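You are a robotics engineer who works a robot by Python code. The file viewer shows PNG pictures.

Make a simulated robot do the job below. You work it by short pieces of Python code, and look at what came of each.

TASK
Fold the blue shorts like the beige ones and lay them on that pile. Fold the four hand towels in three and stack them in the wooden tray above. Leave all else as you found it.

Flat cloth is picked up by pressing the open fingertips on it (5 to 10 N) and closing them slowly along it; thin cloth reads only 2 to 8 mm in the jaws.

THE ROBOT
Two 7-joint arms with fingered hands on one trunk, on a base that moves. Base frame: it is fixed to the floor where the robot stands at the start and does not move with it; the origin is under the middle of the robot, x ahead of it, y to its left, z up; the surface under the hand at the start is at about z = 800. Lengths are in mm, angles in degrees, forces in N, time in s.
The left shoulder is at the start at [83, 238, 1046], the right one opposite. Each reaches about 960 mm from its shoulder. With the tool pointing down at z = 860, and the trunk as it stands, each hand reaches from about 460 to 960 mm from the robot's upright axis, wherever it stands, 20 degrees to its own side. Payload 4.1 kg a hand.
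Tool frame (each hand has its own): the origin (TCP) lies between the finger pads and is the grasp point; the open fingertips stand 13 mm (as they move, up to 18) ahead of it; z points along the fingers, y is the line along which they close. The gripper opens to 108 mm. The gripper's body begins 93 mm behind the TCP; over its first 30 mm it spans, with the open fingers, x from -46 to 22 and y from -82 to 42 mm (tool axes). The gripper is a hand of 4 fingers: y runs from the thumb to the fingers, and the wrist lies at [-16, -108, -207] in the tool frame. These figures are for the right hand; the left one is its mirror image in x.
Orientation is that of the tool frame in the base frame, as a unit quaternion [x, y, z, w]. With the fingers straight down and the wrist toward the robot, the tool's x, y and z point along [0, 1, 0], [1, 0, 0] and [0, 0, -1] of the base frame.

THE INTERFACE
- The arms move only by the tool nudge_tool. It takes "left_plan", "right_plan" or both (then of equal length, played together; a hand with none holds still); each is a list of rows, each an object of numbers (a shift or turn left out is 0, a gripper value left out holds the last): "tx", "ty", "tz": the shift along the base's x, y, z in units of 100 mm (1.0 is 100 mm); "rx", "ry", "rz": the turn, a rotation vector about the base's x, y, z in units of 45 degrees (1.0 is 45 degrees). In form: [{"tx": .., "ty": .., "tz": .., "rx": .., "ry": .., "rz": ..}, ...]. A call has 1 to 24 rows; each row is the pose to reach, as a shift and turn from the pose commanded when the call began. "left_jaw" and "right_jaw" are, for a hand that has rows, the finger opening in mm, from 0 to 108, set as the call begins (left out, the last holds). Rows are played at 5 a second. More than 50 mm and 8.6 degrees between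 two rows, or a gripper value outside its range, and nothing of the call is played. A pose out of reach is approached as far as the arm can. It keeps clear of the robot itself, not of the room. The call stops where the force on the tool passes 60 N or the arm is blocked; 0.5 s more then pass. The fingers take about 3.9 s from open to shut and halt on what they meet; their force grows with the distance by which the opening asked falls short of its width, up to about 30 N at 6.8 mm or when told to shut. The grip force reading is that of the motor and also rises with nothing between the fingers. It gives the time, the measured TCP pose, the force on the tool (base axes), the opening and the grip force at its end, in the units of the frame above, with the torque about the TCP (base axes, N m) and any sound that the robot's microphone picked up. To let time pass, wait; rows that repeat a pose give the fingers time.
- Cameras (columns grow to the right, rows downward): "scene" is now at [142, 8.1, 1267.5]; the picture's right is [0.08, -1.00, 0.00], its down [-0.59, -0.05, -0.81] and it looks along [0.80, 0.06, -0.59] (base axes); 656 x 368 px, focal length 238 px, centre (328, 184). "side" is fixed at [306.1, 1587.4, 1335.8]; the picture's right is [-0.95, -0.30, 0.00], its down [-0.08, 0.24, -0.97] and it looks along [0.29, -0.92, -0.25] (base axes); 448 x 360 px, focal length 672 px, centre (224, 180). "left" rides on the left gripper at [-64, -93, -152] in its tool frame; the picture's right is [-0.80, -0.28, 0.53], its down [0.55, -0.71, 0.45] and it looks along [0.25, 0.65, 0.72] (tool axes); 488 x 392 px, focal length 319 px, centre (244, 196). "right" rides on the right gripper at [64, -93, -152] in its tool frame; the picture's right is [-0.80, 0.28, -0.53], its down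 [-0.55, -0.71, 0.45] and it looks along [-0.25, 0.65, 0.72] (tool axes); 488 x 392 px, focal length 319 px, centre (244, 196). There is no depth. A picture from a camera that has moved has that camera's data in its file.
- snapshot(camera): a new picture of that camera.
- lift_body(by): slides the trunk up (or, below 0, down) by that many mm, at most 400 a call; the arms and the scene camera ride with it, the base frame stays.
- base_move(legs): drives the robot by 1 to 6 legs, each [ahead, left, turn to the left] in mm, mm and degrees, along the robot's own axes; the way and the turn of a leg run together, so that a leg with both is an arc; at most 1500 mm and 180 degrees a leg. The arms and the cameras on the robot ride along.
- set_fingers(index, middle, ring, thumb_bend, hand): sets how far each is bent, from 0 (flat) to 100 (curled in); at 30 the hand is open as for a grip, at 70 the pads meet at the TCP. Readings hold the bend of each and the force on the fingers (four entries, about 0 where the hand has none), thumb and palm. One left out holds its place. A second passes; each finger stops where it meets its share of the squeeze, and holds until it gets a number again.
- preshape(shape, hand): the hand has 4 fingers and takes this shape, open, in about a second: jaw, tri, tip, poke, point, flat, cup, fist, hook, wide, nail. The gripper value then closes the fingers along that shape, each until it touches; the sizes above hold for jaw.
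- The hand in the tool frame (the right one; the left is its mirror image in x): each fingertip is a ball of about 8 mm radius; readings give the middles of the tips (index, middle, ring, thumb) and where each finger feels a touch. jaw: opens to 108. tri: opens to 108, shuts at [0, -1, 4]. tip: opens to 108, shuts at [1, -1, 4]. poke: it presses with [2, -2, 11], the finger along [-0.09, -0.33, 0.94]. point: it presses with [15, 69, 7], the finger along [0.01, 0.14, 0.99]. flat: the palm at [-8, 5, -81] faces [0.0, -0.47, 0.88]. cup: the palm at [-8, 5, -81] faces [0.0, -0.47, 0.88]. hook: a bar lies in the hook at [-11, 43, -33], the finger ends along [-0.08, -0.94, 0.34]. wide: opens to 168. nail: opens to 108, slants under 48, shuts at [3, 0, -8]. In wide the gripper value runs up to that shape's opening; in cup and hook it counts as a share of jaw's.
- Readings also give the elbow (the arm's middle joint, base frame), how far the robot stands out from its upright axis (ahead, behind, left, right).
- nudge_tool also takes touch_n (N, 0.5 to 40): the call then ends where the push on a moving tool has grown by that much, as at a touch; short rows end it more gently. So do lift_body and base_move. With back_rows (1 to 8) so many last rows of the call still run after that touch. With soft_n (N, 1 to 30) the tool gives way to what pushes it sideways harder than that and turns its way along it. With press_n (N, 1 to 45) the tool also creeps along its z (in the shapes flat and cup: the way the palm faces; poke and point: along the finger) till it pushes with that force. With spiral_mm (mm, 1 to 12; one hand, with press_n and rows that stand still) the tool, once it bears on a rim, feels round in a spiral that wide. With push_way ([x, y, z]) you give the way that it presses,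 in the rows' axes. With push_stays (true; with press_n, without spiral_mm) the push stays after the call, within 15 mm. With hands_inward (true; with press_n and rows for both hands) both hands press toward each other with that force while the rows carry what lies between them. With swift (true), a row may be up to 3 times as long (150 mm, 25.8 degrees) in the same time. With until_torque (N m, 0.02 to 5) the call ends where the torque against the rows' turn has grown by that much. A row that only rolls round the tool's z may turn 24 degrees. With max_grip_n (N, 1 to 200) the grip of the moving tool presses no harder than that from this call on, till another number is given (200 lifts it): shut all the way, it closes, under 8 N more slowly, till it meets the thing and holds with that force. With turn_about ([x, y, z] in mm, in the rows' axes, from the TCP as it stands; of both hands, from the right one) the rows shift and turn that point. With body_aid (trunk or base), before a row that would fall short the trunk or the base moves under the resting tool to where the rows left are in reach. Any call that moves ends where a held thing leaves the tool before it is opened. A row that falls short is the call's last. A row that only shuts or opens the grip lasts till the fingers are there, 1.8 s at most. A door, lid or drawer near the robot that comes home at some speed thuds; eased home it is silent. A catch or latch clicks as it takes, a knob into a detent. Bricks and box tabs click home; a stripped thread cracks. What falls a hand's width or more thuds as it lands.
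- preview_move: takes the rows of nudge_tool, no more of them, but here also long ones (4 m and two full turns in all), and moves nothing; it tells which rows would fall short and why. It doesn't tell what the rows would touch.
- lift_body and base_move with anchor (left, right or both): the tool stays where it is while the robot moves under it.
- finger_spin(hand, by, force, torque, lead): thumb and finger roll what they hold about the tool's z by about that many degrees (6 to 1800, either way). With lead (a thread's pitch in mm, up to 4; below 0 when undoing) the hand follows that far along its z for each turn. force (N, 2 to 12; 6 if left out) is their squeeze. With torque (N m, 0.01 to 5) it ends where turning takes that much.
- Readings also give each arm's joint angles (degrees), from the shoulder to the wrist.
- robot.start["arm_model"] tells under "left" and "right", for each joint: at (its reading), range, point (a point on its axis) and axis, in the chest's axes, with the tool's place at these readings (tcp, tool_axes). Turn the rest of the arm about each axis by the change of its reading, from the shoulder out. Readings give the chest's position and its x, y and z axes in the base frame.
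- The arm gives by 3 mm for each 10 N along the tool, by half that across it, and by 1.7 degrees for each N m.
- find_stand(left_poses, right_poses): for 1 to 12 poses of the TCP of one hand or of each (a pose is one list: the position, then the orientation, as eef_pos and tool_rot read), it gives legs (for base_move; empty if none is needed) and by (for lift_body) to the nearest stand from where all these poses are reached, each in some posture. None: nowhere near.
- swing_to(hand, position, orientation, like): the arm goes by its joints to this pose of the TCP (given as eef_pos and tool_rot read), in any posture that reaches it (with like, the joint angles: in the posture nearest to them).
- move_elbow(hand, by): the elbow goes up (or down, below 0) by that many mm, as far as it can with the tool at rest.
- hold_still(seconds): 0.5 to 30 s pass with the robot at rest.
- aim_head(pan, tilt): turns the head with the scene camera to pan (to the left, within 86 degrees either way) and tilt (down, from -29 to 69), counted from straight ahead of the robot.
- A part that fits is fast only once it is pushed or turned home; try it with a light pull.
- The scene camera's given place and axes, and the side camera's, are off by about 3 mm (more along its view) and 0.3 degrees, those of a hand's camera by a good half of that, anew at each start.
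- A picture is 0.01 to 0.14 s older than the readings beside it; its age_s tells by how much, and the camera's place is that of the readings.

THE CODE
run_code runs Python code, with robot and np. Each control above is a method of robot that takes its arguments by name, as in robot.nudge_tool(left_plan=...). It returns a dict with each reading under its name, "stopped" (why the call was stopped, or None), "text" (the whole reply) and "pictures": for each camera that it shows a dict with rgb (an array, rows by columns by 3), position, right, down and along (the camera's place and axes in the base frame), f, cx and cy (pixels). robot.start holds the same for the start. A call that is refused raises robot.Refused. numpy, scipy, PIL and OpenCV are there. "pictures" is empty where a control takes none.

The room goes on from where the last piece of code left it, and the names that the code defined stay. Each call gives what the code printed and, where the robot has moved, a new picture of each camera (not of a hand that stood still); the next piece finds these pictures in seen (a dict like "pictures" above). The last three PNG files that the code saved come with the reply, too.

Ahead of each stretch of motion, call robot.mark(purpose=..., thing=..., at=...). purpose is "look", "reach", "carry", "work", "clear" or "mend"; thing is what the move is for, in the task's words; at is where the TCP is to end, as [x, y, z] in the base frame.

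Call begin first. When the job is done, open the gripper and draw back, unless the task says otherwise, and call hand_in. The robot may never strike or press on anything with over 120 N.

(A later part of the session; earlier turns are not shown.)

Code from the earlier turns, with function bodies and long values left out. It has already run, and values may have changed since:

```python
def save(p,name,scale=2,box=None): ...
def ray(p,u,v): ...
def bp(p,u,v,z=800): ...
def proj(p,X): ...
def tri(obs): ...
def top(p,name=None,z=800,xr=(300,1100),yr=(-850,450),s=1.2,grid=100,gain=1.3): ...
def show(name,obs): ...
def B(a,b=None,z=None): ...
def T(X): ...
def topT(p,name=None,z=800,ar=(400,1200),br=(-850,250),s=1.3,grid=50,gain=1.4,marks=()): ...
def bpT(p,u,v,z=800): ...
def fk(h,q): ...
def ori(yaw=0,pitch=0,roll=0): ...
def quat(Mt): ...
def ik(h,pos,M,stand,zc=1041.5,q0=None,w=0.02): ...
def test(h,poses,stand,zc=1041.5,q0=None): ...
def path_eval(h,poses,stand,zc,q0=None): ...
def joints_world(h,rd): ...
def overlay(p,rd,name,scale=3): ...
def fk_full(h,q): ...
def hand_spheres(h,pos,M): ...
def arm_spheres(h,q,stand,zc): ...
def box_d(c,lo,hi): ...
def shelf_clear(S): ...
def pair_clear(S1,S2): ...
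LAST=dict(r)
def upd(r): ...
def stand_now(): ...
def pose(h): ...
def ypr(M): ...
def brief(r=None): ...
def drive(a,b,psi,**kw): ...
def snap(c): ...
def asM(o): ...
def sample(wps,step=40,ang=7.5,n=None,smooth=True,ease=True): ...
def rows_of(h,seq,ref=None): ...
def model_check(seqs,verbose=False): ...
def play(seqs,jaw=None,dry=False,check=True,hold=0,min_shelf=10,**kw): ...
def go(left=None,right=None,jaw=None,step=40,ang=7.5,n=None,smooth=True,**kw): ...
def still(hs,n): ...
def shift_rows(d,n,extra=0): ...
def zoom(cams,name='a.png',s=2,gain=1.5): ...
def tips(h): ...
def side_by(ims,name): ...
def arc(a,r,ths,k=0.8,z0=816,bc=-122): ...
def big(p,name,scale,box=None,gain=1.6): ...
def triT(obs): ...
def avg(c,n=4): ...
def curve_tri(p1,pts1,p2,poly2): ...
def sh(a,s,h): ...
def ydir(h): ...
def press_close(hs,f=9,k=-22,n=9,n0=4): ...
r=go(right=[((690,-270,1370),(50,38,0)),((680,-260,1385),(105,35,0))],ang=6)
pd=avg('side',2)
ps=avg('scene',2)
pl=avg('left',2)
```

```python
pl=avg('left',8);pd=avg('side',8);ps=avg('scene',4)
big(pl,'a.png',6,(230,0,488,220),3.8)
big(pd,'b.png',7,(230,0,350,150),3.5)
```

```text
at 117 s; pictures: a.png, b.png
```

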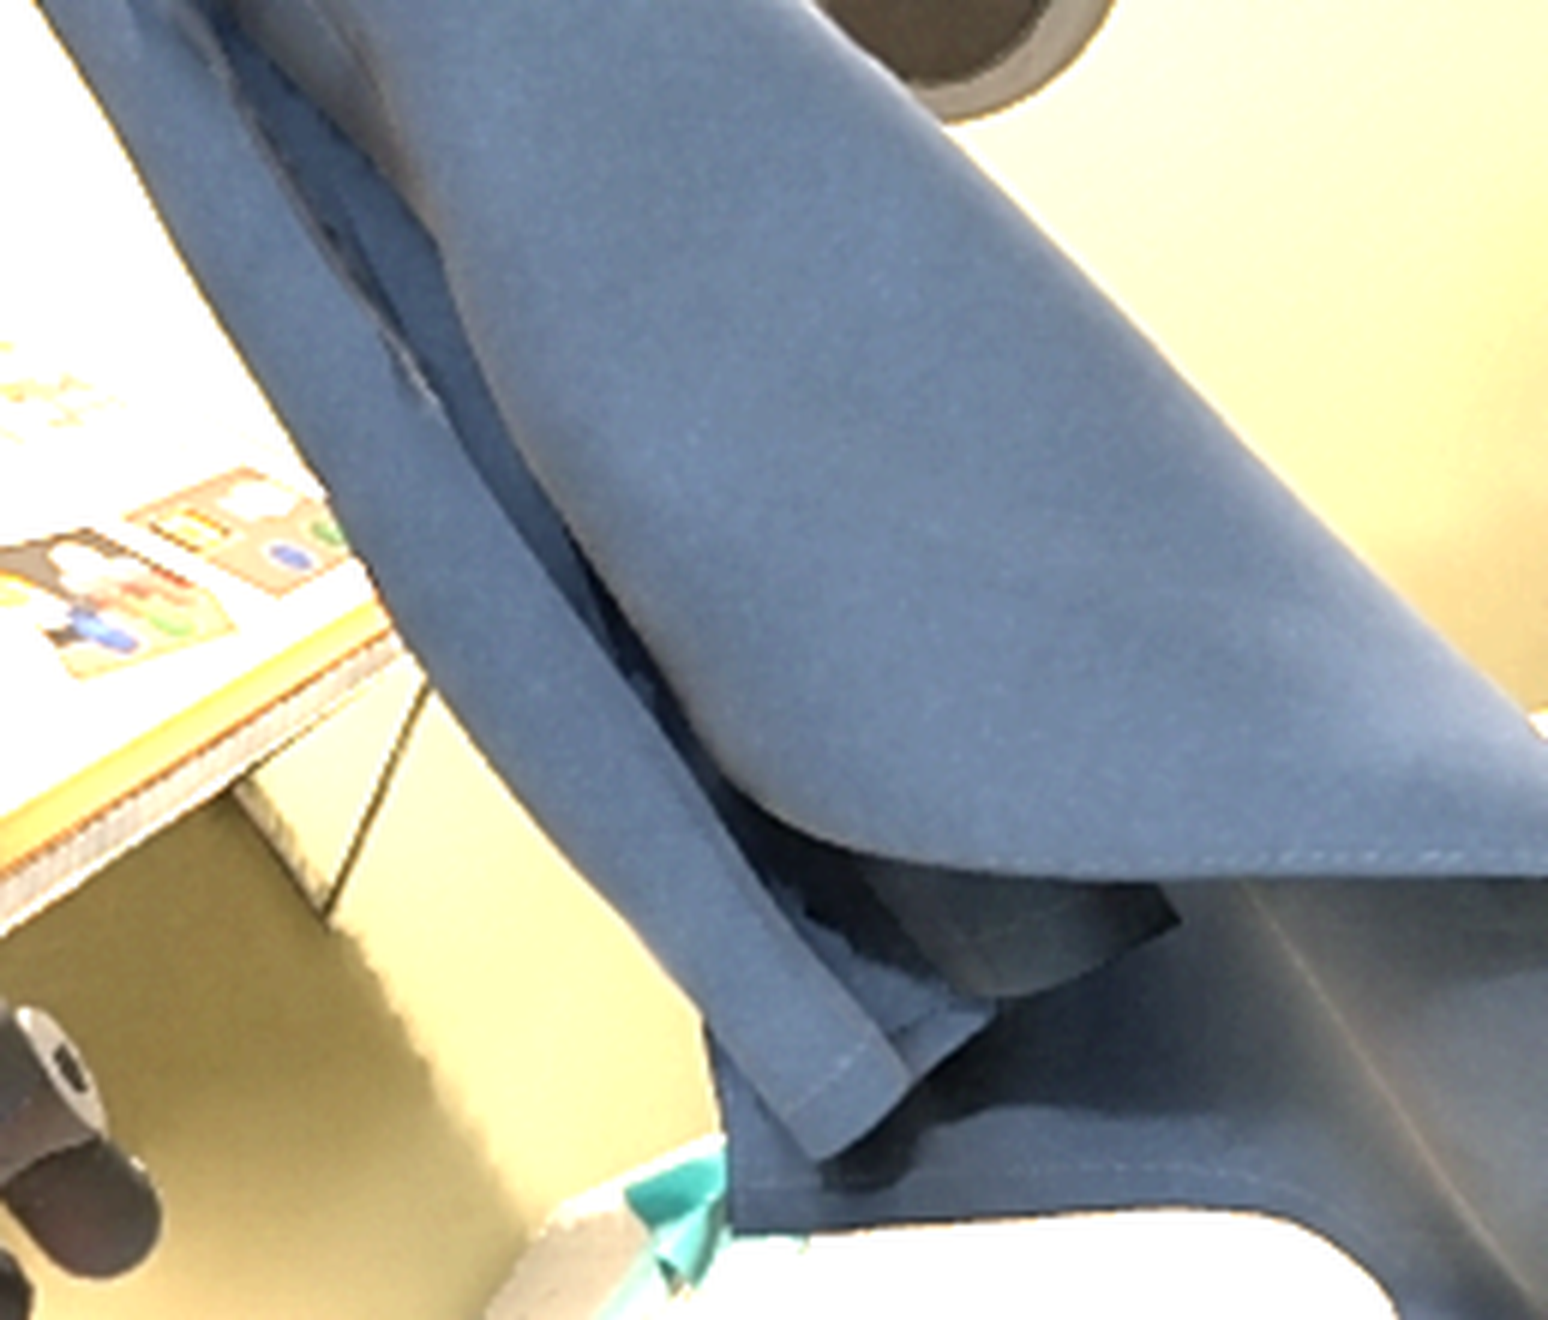

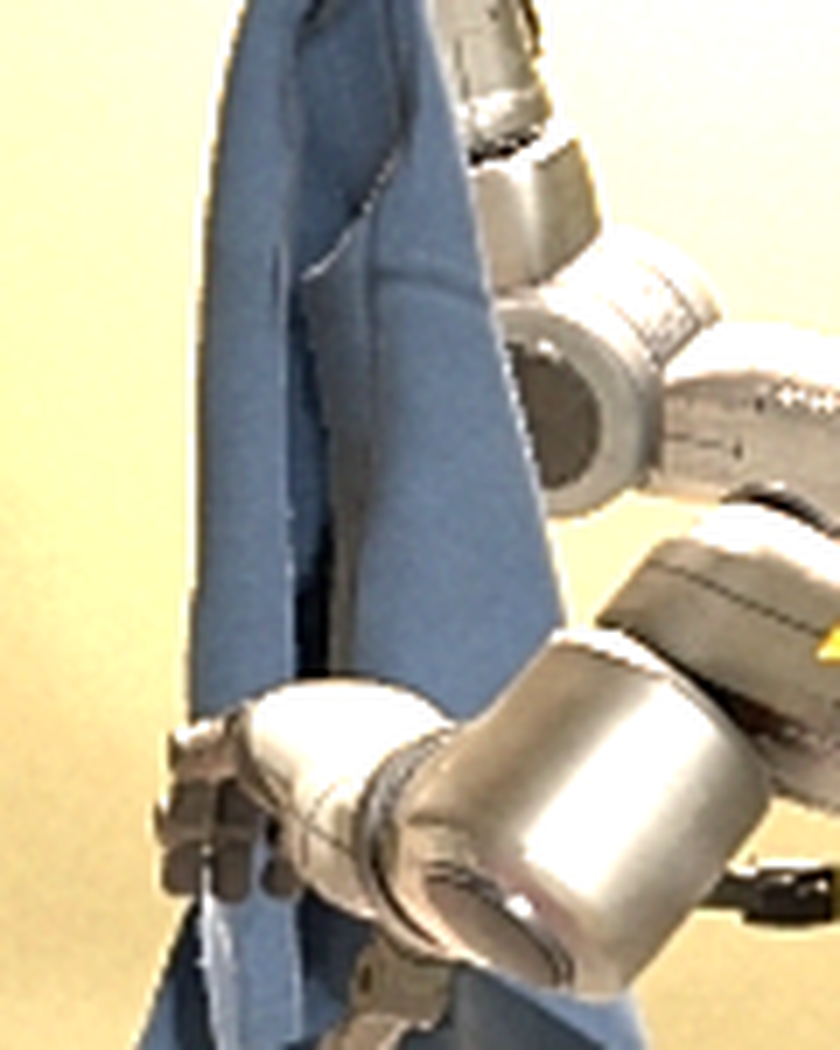

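```python
apex=pose('right')[0]
def ray_curve(p1,pts1,p2,poly2,rng=(150,700)):
    poly=np.array(poly2,float);dense=np.vstack([np.linspace(poly[i],poly[i+1],60) for i in range(len(poly)-1)]);out=[]
    for u,v in pts1:
        o,d=ray(p1,u,v);ts=np.arange(*rng,1.);X=o+ts[:,None]*d
        D=np.min(np.linalg.norm(proj(p2,X)[:,None]-dense[None],axis=2),axis=1);i=np.argmin(D);out.append(T(X[i]))
        print((round(u),round(v)),np.round(T(X[i])),'px',round(D[i],1),'from apex',round(np.linalg.norm(T(X[i])-apex)))
    return out
sil=[(180+x/3,y/3) for x,y in [(490,380),(455,480),(420,590),(398,690),(396,740),(408,810),(440,865),(480,882),(508,885)]]
ray_curve(pl,[(230+x/6,y/6) for x,y in [(450,290),(540,490),(720,770),(830,840),(950,870),(1150,880),(1350,878),(1540,875)]],ps,sil)
print('A hem');ray_curve(pl,[(230+820/6,1160/6),(230+910/6,1085/6)],pd,[(120+565/4,605/4),(120+622/4,598/4)])
print('B inner hem',triT([(pl,230+730/6,1235/6),(pd,120+512/4,625/4)]))
print('T',ray_curve(pd,[(230+378/7,272/7)],ps,[(180+487/3,378/3),(180+520/3,395/3)],(1500,2100)))
for u,v in [(230+1180/6,920/6),(230+1000/6,995/6)]:
    o,d=ray(pl,u,v)
    for t in (380,420,460,500): X=T(o+t*d);print(np.round(X),round(np.linalg.norm(X-apex)))
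```

```text
(305, 48) [ 657. -186. 1158.] px 0.2 from apex 241
(320, 82) [ 659. -175. 1118.] px 0.3 from apex 281
(350, 128) [ 654. -161. 1059.] px 0.2 from apex 342
(368, 140) [ 643. -156. 1039.] px 0.3 from apex 364
(388, 145) [ 628. -153. 1025.] px 0.1 from apex 379
(422, 147) [ 604. -154. 1008.] px 0.2 from apex 399
(455, 146) [ 581. -159.  993.] px 0.1 from apex 417
(487, 146) [ 562. -168.  979.] px 0.2 from apex 433
A hem
(367, 193) [ 705. -215.  966.] px 0.0 from apex 423
(382, 181) [ 700. -269.  955.] px 0.0 from apex 431
B inner hem (array([ 753.7, -254.2,  941.8]), [array([0.6, 0.6]), array([-0.1, -0.4])])
(284, 39) [ 660. -213. 1256.] px 4.0 from apex 139
T [array([ 659.7, -212.5, 1256.3])]
[ 608. -174.  994.] 407
[ 617. -212.  983.] 410
[ 626. -249.  971.] 418
[ 635. -286.  960.] 429
[ 637. -167.  997.] 401
[ 649. -203.  986.] 404
[ 662. -240.  975.] 411
[ 674. -276.  964.] 421
at 117 s; pictures: none, as the robot has not moved
```

```python
def table_clear(S): return min(box_d(c,(447,-820,760),(1150,1200,800))-r for c,r in S[3:6]+S[7:])
def model_check(seqs,verbose=False):
    st,zc=stand_now();q={h:np.array(LAST[h+'_joint angles']) for h in('left','right')}
    N=len(next(iter(seqs.values())));sc_=pc=tc=999;em=0
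    for i in list(range(1,N,2))+[N-1]:
        S={}
        for h in q:
            if h in seqs:
                q[h],e,_=ik(h,seqs[h][i][0],seqs[h][i][1],st,zc,q[h]);em=max(em,e)
            S[h]=arm_spheres(h,q[h],st,zc)[0];sc_=min(sc_,shelf_clear(S[h]));tc=min(tc,table_clear(S[h]))
        pc=min(pc,pair_clear(S['left'],S['right']))
        if verbose: print(i,np.round(q['left']),np.round(q['right']))
    return dict(shelf=round(sc_),pair=round(pc),table=round(tc),err=round(em))
dz=70
for rl in (-110,-125):
    w=dict(left=[((645,-60,1000+dz),(0,0,rl+15)),((644,-125,990+dz),(0,0,rl)),((644,-184,994+dz),None),((644,-186,1058+dz),None)],right=[((680,-260,1385+dz),None),(None,None),(None,None),(None,None)])
    s=sample(w);print(rl,model_check(s,True));play(s,dry=True)
```

```text
1 [ 59.  67. -44. 108. 141. -33. -38.] [ 86.  54.  -2.  76. 127. -97. -16.]
3 [ 59.  67. -45. 107. 147. -31. -30.] [ 89.  54.  -3.  73. 126. -99. -16.]
5 [ 59.  66. -47. 108. 153. -27. -21.] [  91.   54.   -3.   70.  126. -100.  -16.]
7 [ 59.  66. -50. 109. 158. -21. -13.] [  93.   53.   -4.   68.  125. -101.  -17.]
9 [ 59.  64. -53. 113. 161. -13.  -2.] [  95.   53.   -4.   67.  125. -101.  -17.]
11 [ 60.  61. -56. 117. 161.  -3.  11.] [  95.   53.   -4.   66.  125. -102.  -17.]
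13 [ 50.  48. -48. 117. 160.   3.  11.] [  96.   53.   -4.   66.  125. -102.  -17.]
15 [ 51.  38. -51. 117. 159.  11.   8.] [  96.   53.   -4.   66.  125. -102.  -17.]
17 [ 62.  42. -55. 120. 161.  18.  16.] [  96.   53.   -4.   66.  125. -102.  -17.]
17 [ 62.  42. -55. 120. 161.  18.  16.] [  96.   53.   -4.   66.  125. -102.  -17.]
-110 {'shelf': 185, 'pair': 275, 'table': 119, 'err': 0}
18 rows {'shelf': 185, 'pair': 275, 'table': 119, 'err': 0} reach ok
1 [ 57.  66. -42. 107. 142. -35. -41.] [ 85.  54.  -2.  77. 127. -97. -16.]
3 [ 56.  64. -41. 104. 149. -36. -35.] [ 88.  54.  -3.  74. 126. -98. -16.]
5 [ 54.  63. -41. 103. 155. -34. -28.] [ 91.  54.  -3.  71. 126. -99. -16.]
7 [ 52.  61. -41. 104. 161. -30. -21.] [  93.   53.   -4.   69.  125. -100.  -17.]
9 [ 48.  57. -39. 107. 161. -24. -11.] [  94.   53.   -4.   68.  125. -101.  -17.]
11 [ 45.  54. -39. 110. 161. -16.  -0.] [  95.   53.   -4.   66.  125. -101.  -17.]
13 [ 43.  50. -40. 115. 161.  -7.  10.] [  96.   53.   -4.   66.  125. -102.  -17.]
15 [ 35.  34. -35. 113. 159.  -4.   7.] [  96.   53.   -4.   66.  125. -102.  -17.]
17 [ 36.  24. -39. 112. 157.   1.   3.] [  96.   53.   -4.   66.  125. -102.  -17.]
19 [ 45.  28. -40. 116. 161.  10.   6.] [  96.   53.   -4.   66.  125. -102.  -17.]
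19 [ 45.  28. -40. 116. 161.  10.   6.] [  96.   53.   -4.   66.  125. -102.  -17.]
-125 {'shelf': 182, 'pair': 275, 'table': 40, 'err': 0}
20 rows {'shelf': 182, 'pair': 275, 'table': 40, 'err': 0} reach ok
at 117 s; pictures: scene, side
```

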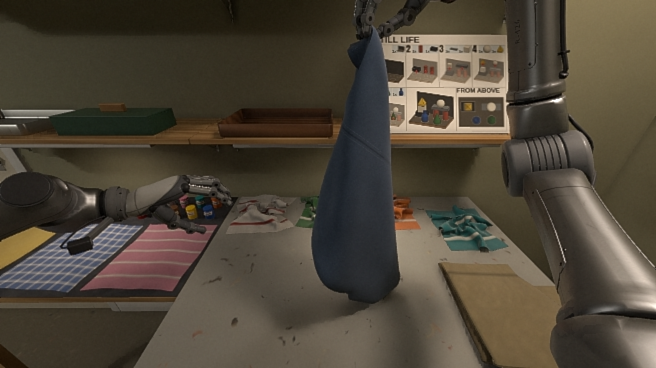

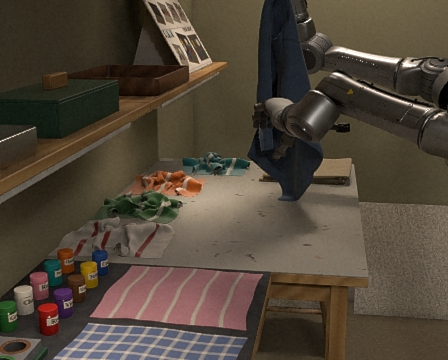

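```python
robot.mark(purpose="mend",thing="blue shorts",at=B(680,-490,990).tolist())
r=go(right=[((680,-125,1400),(88,35,0)),((680,-135,1355),(85,35,0)),((680,-300,1185),(82,32,0)),((680,-490,990),(80,30,0))],
     left=[((640,130,1050),(-50,30,0)),((640,130,1040),(-45,25,0)),((640,50,1010),(-35,12,0)),((620,-150,960),(-25,0,0))],jaw=dict(left=60),step=30)
brief(r);print(r['right_fingertips'])
r=upd(robot.aim_head(pan=-20,tilt=45))
pd=avg('side',2);ps=avg('scene',2);pl=avg('left',2);pr=avg('right',2)
big(pd,'b.png',7,(170,110,380,250),2.4)
kw=dict(z=820,ar=(450,950),br=(-520,0),s=1.5,gain=2.2)
side_by([topT(ps,**kw),topT(pl,**kw)],'c.png')
zoom(['left','right'],s=1.7,gain=2.4)
```

```text
24 rows {'shelf': 170, 'pair': 281, 'table': 93, 'err': 0} reach ok
stopped: None | t 123.4 {}
left [ 620.6 -150.2  959.6] ypr [-25.2   0.1  -0.2] F [ 0.4 -0.2 -2. ] gap 59.4 grip 0.1 ff [0.0, 0.0, 0.1, 0.0, 0.1, 0.0] q [ 90.  39. -80. 127.  55. -69.  76.]
right [ 681.1 -490.5  989.7] ypr [80.2 30.   0.4] F [ 2.  -0.3  0.1] gap 6.9 grip 30.1 ff [0.0, 0.0, 0.1, 0.0, 0.0, 0.0] q [  7.  60.  29. 108. 120. -85. -41.]
stand [  88.6 -195.6   14.7] 1120.9
[[10.0, 17.5, 3.7], [-10.7, 14.8, 2.7], [-27.3, 11.2, 0.8], [3.4, 0.8, 1.0]]
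at 125 s; pictures: scene, right, left, side, b.png, c.png, a.png
```

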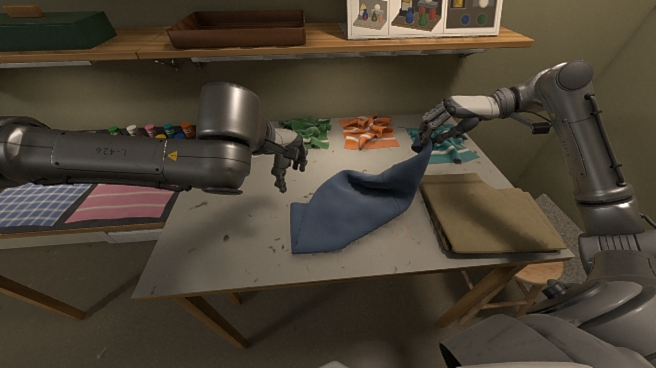

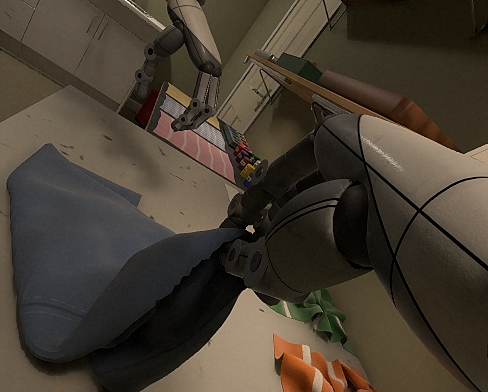

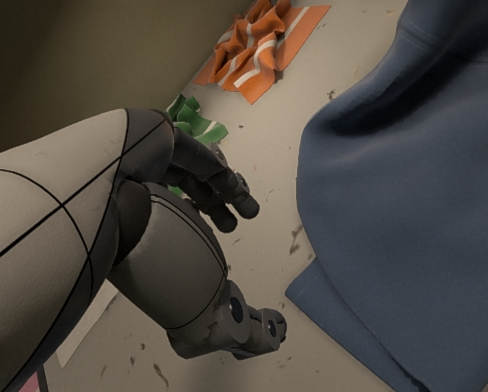

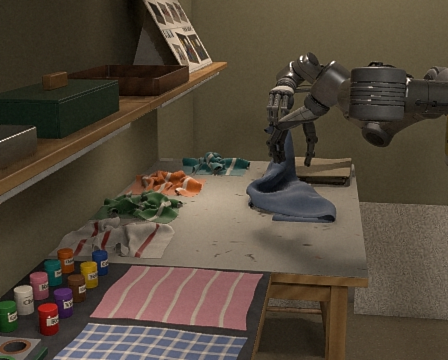

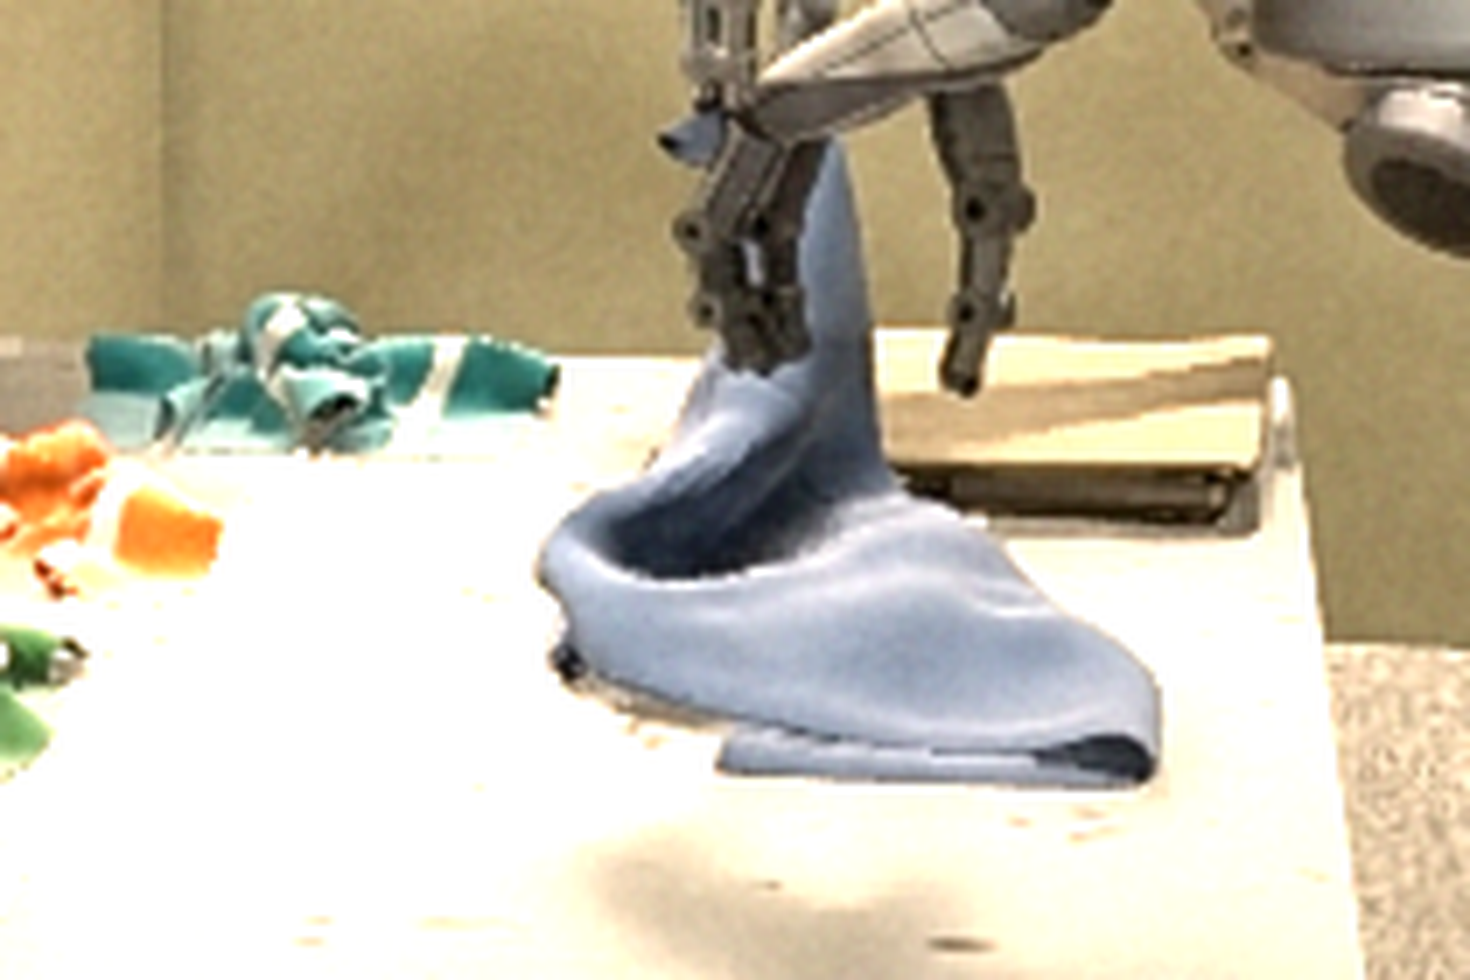

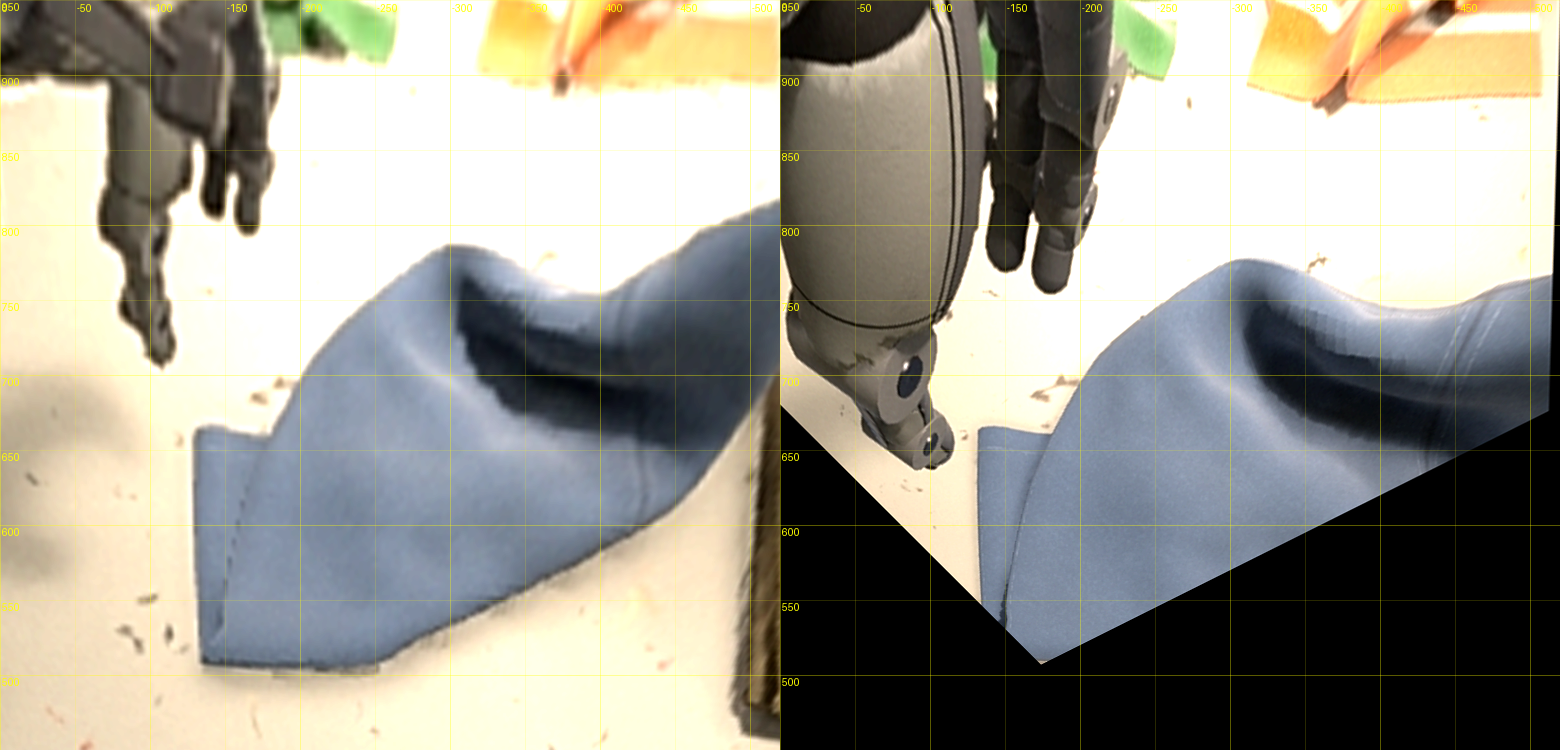

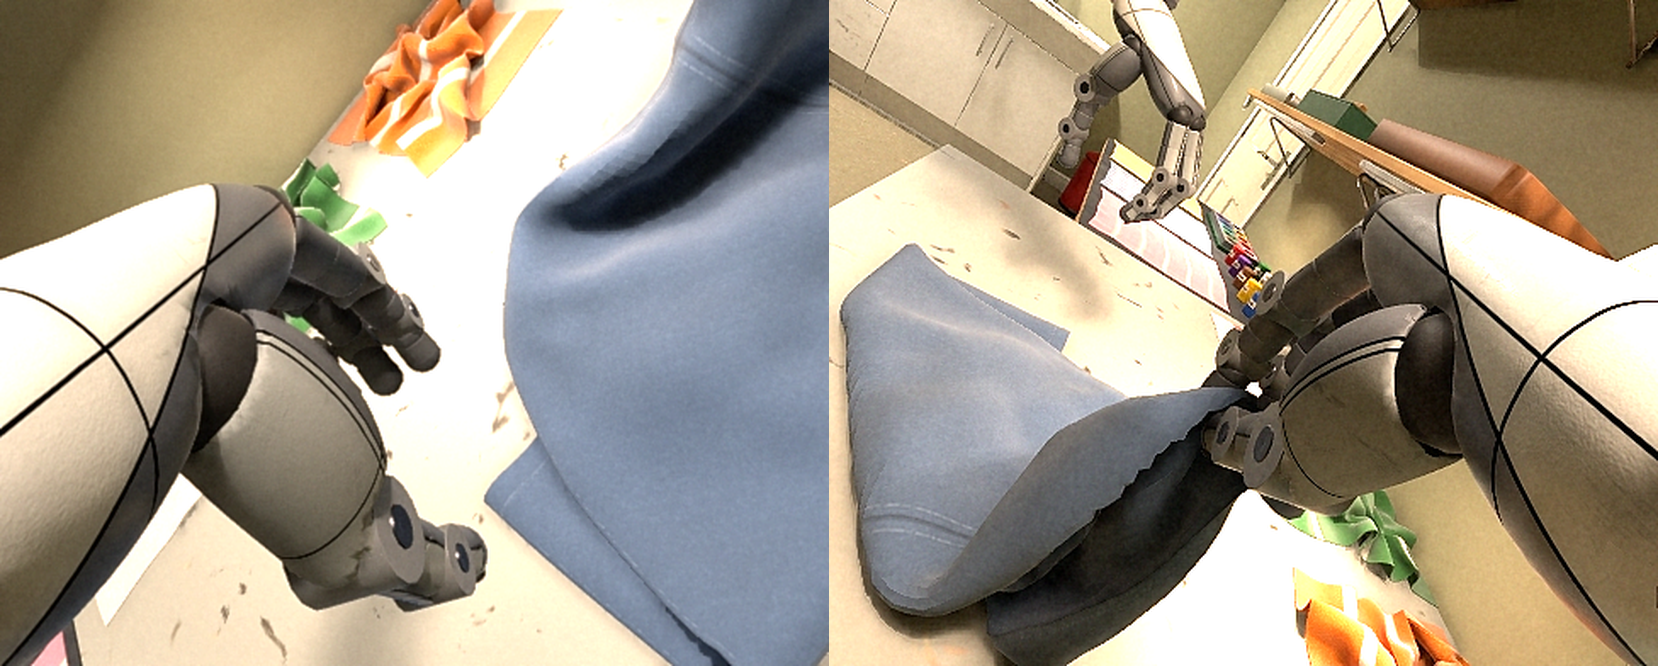

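```python
pd=avg('side',8)
apex=pose('right')[0]
sl=[(170+x/7,110+y/7) for x,y in [(590,500),(548,545),(545,575),(572,610),(575,640),(610,668),(730,722),(900,745),(1030,752)]]
ray_curve(pl,[(x/1.7,y/1.7) for x,y in [(540,190),(515,225),(506,280),(505,335),(518,400),(545,455),(600,565)]],pd,sl,(200,500))
print(np.round(bpT(pd,170+565/7,110+668/7,806)))
big(pd,'a.png',18,(235,160,310,230),2.6)
```

```text
(318, 112) [ 742. -310.  857.] px 0.5 from apex 232
(303, 132) [ 756. -289.  841.] px 0.0 from apex 262
(298, 165) [ 744. -255.  827.] px 0.0 from apex 293
(297, 197) [ 727. -224.  814.] px 0.1 from apex 322
(305, 235) [ 692. -193.  809.] px 0.1 from apex 349
(321, 268) [ 657. -175.  806.] px 0.2 from apex 366
(353, 332) [ 596. -146.  810.] px 0.1 from apex 397
[ 743. -239.  806.]
at 125 s; pictures: a.png
```

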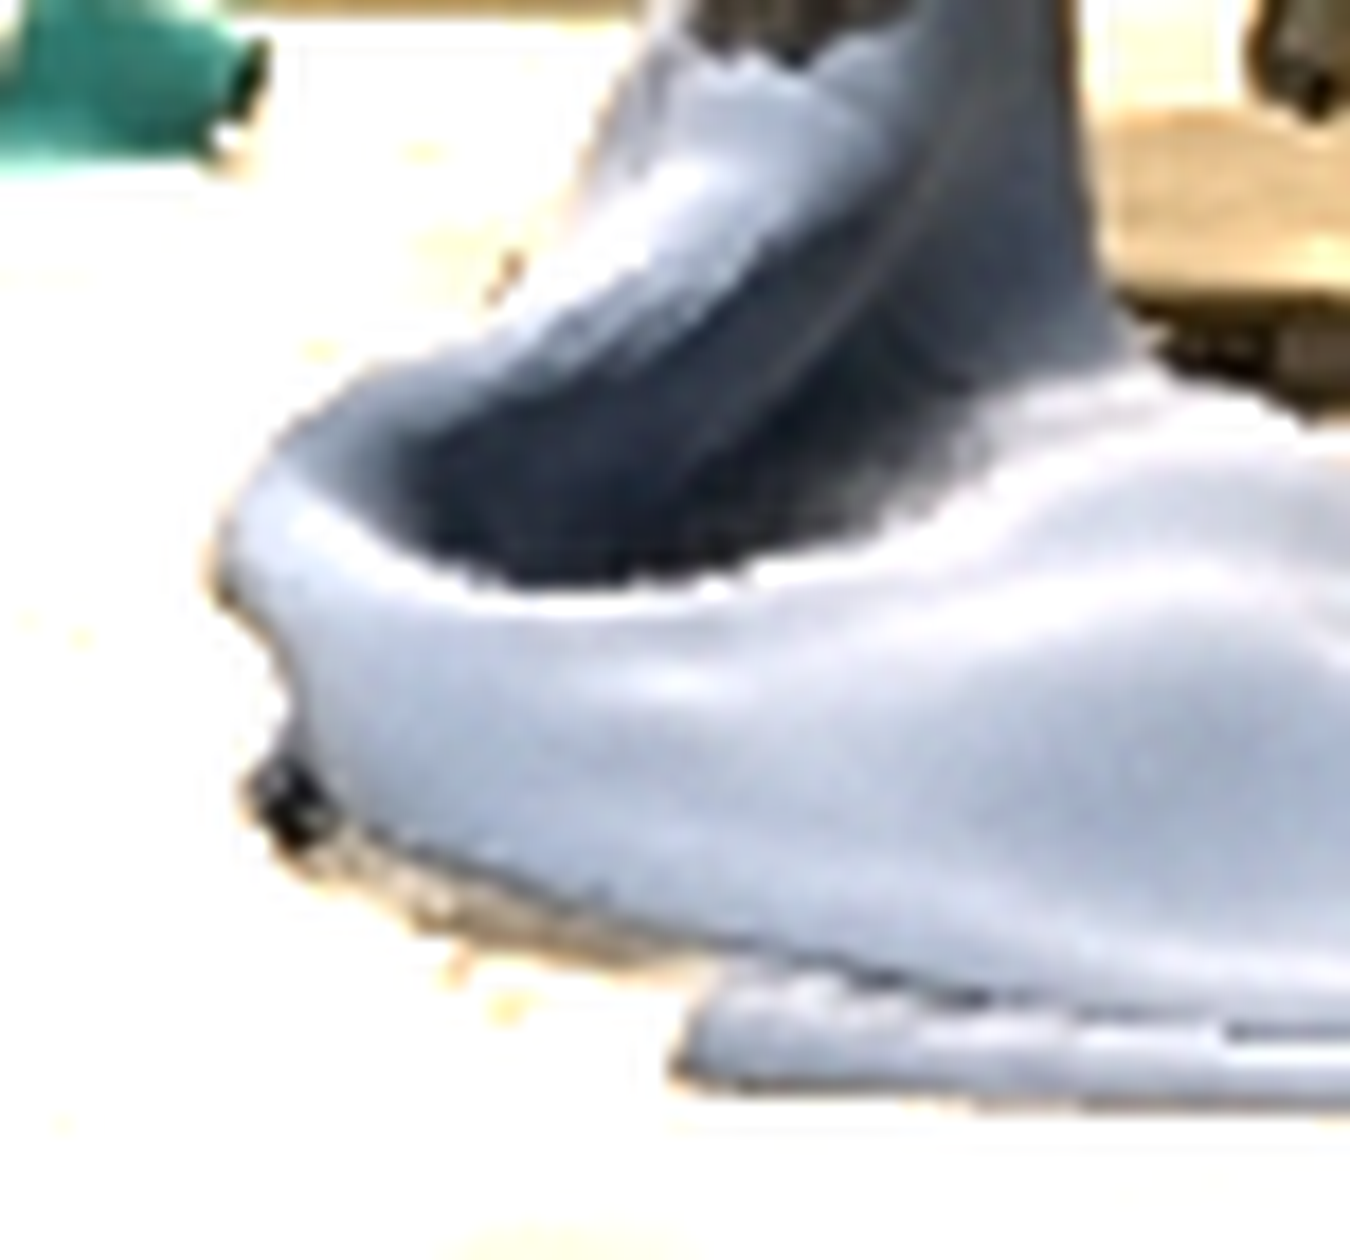

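```python
robot.mark(purpose="mend",thing="blue shorts",at=B(730,-259,821).tolist())
r=go(left=[((715,-245,890),(5,0,0)),((731,-259,858),(12,0,0)),((731,-259,821),None)],jaw=54,step=32)
brief(r);print(np.round(tips('left')))
zoom(['left','right'],s=1.7,gain=2.4)
big(avg('side',2),'b.png',12,(220,140,340,235),2.4)
```

```text
8 rows {'shelf': 177, 'pair': 106, 'table': 114, 'err': 0} reach ok
stopped: None | t 126.8 {}
left [ 730.7 -259.2  821. ] ypr [12.1  0.1  0.2] F [ 0.5 -0.5  0.2] gap 53.1 grip 0.0 ff [0.0, 0.1, 0.0, 0.0, 0.1, 0.0] q [ 87.   6. -90.  86.  47. -80. 105.]
right [ 680.7 -490.7  989.8] ypr [80.2 30.   0.3] F [ 0.9 -0.9  0.4] gap 6.9 grip 29.8 ff [0.0, 0.0, 0.0, 0.0, 0.0, 0.0] q [  7.  60.  29. 108. 120. -85. -41.]
stand [  88.6 -195.6   14.7] 1121.7
[[ 767. -259.  816.]
 [ 763. -242.  816.]
 [ 759. -224.  822.]
 [ 696. -263.  818.]]
at 127 s; pictures: scene, left, side, a.png, b.png
```

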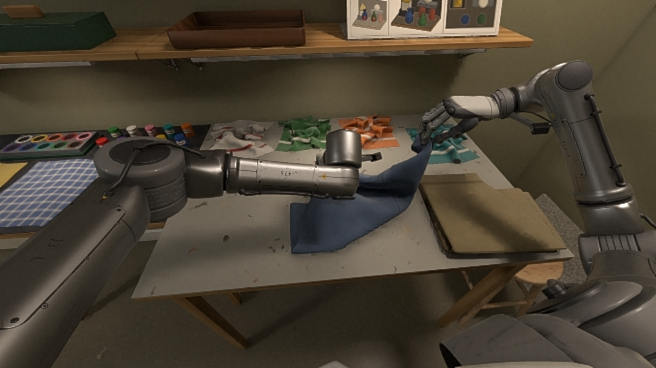

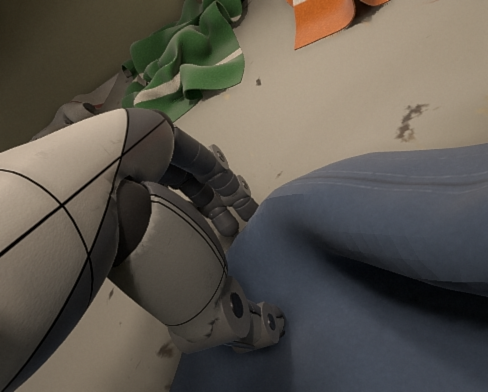

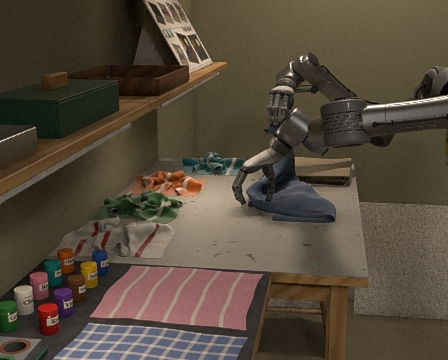

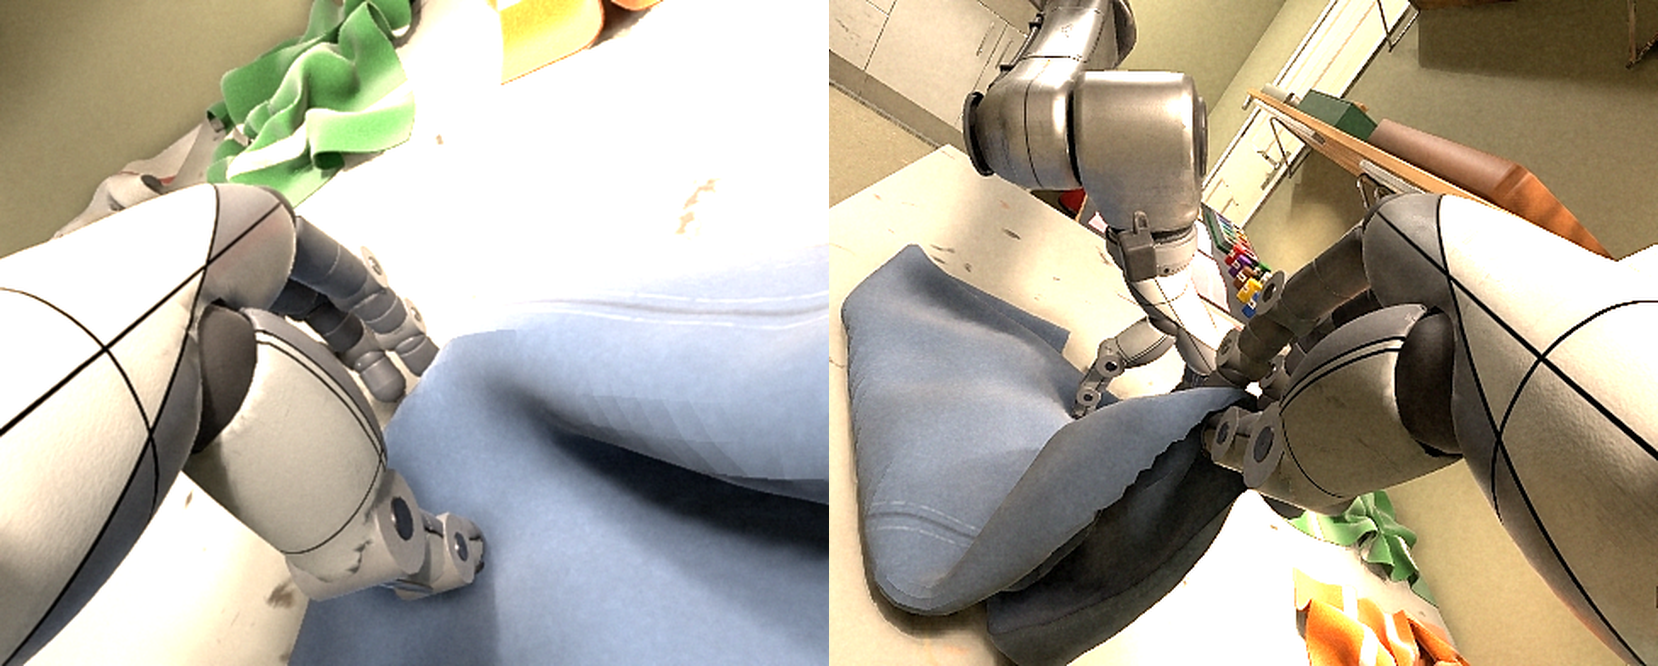

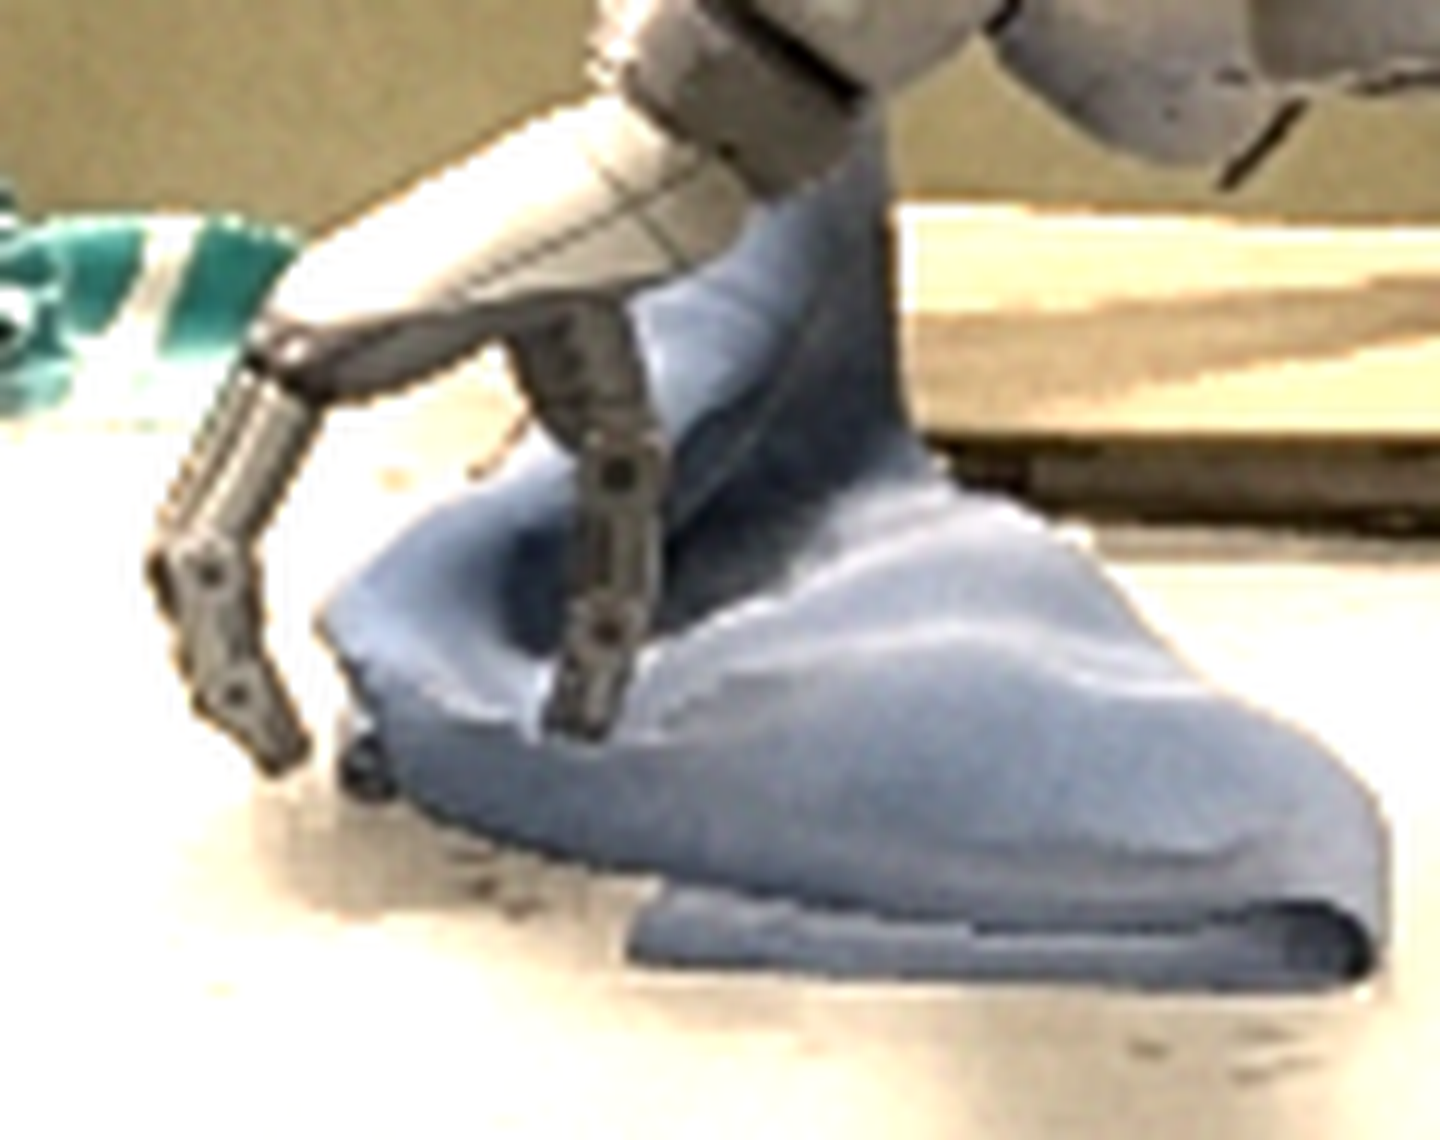

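```python
import inspect
print(stand_now())
print(pose('left'),pose('right'))
zoom(['scene','left','right'],'now.png',2) if False else None
```

```text
((np.float64(88.62528003972832), np.float64(-195.56047590932002), 14.7), 1121.7)
(array([ 730.7, -259.2,  821. ]), array([[-0.2,  1. ,  0. ],
       [ 1. ,  0.2,  0. ],
       [ 0. ,  0. , -1. ]])) (array([ 680.7, -490.7,  989.8]), array([[-1. ,  0.1,  0.1],
       [ 0.2,  0.9,  0.5],
       [ 0. ,  0.5, -0.9]]))
at 127 s; pictures: none, as the robot has not moved
```

```python
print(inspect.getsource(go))
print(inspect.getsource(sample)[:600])
ps=avg('scene');big(ps,'s.png',2)
zoom(['left','right'],'h.png',1.5)
big(avg('side'),'d.png',2.2)
print(np.round(tips('left')),np.round(tips('right')))
```

```text
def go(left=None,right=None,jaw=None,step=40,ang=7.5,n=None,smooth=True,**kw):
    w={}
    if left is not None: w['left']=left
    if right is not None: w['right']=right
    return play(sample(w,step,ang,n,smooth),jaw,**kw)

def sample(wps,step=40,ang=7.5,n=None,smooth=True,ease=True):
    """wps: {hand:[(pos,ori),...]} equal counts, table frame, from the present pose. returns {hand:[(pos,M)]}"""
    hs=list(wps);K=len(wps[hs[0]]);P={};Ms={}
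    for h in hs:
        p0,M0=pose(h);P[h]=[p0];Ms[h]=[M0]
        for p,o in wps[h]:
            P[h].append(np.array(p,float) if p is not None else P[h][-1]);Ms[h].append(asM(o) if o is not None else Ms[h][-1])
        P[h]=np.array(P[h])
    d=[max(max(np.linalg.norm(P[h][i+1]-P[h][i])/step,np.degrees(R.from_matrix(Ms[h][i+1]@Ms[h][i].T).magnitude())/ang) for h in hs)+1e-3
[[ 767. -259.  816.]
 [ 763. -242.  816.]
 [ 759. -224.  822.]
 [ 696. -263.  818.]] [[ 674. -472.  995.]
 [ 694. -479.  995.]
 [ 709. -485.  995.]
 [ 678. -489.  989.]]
at 127 s; pictures: s.png, h.png, d.png
```

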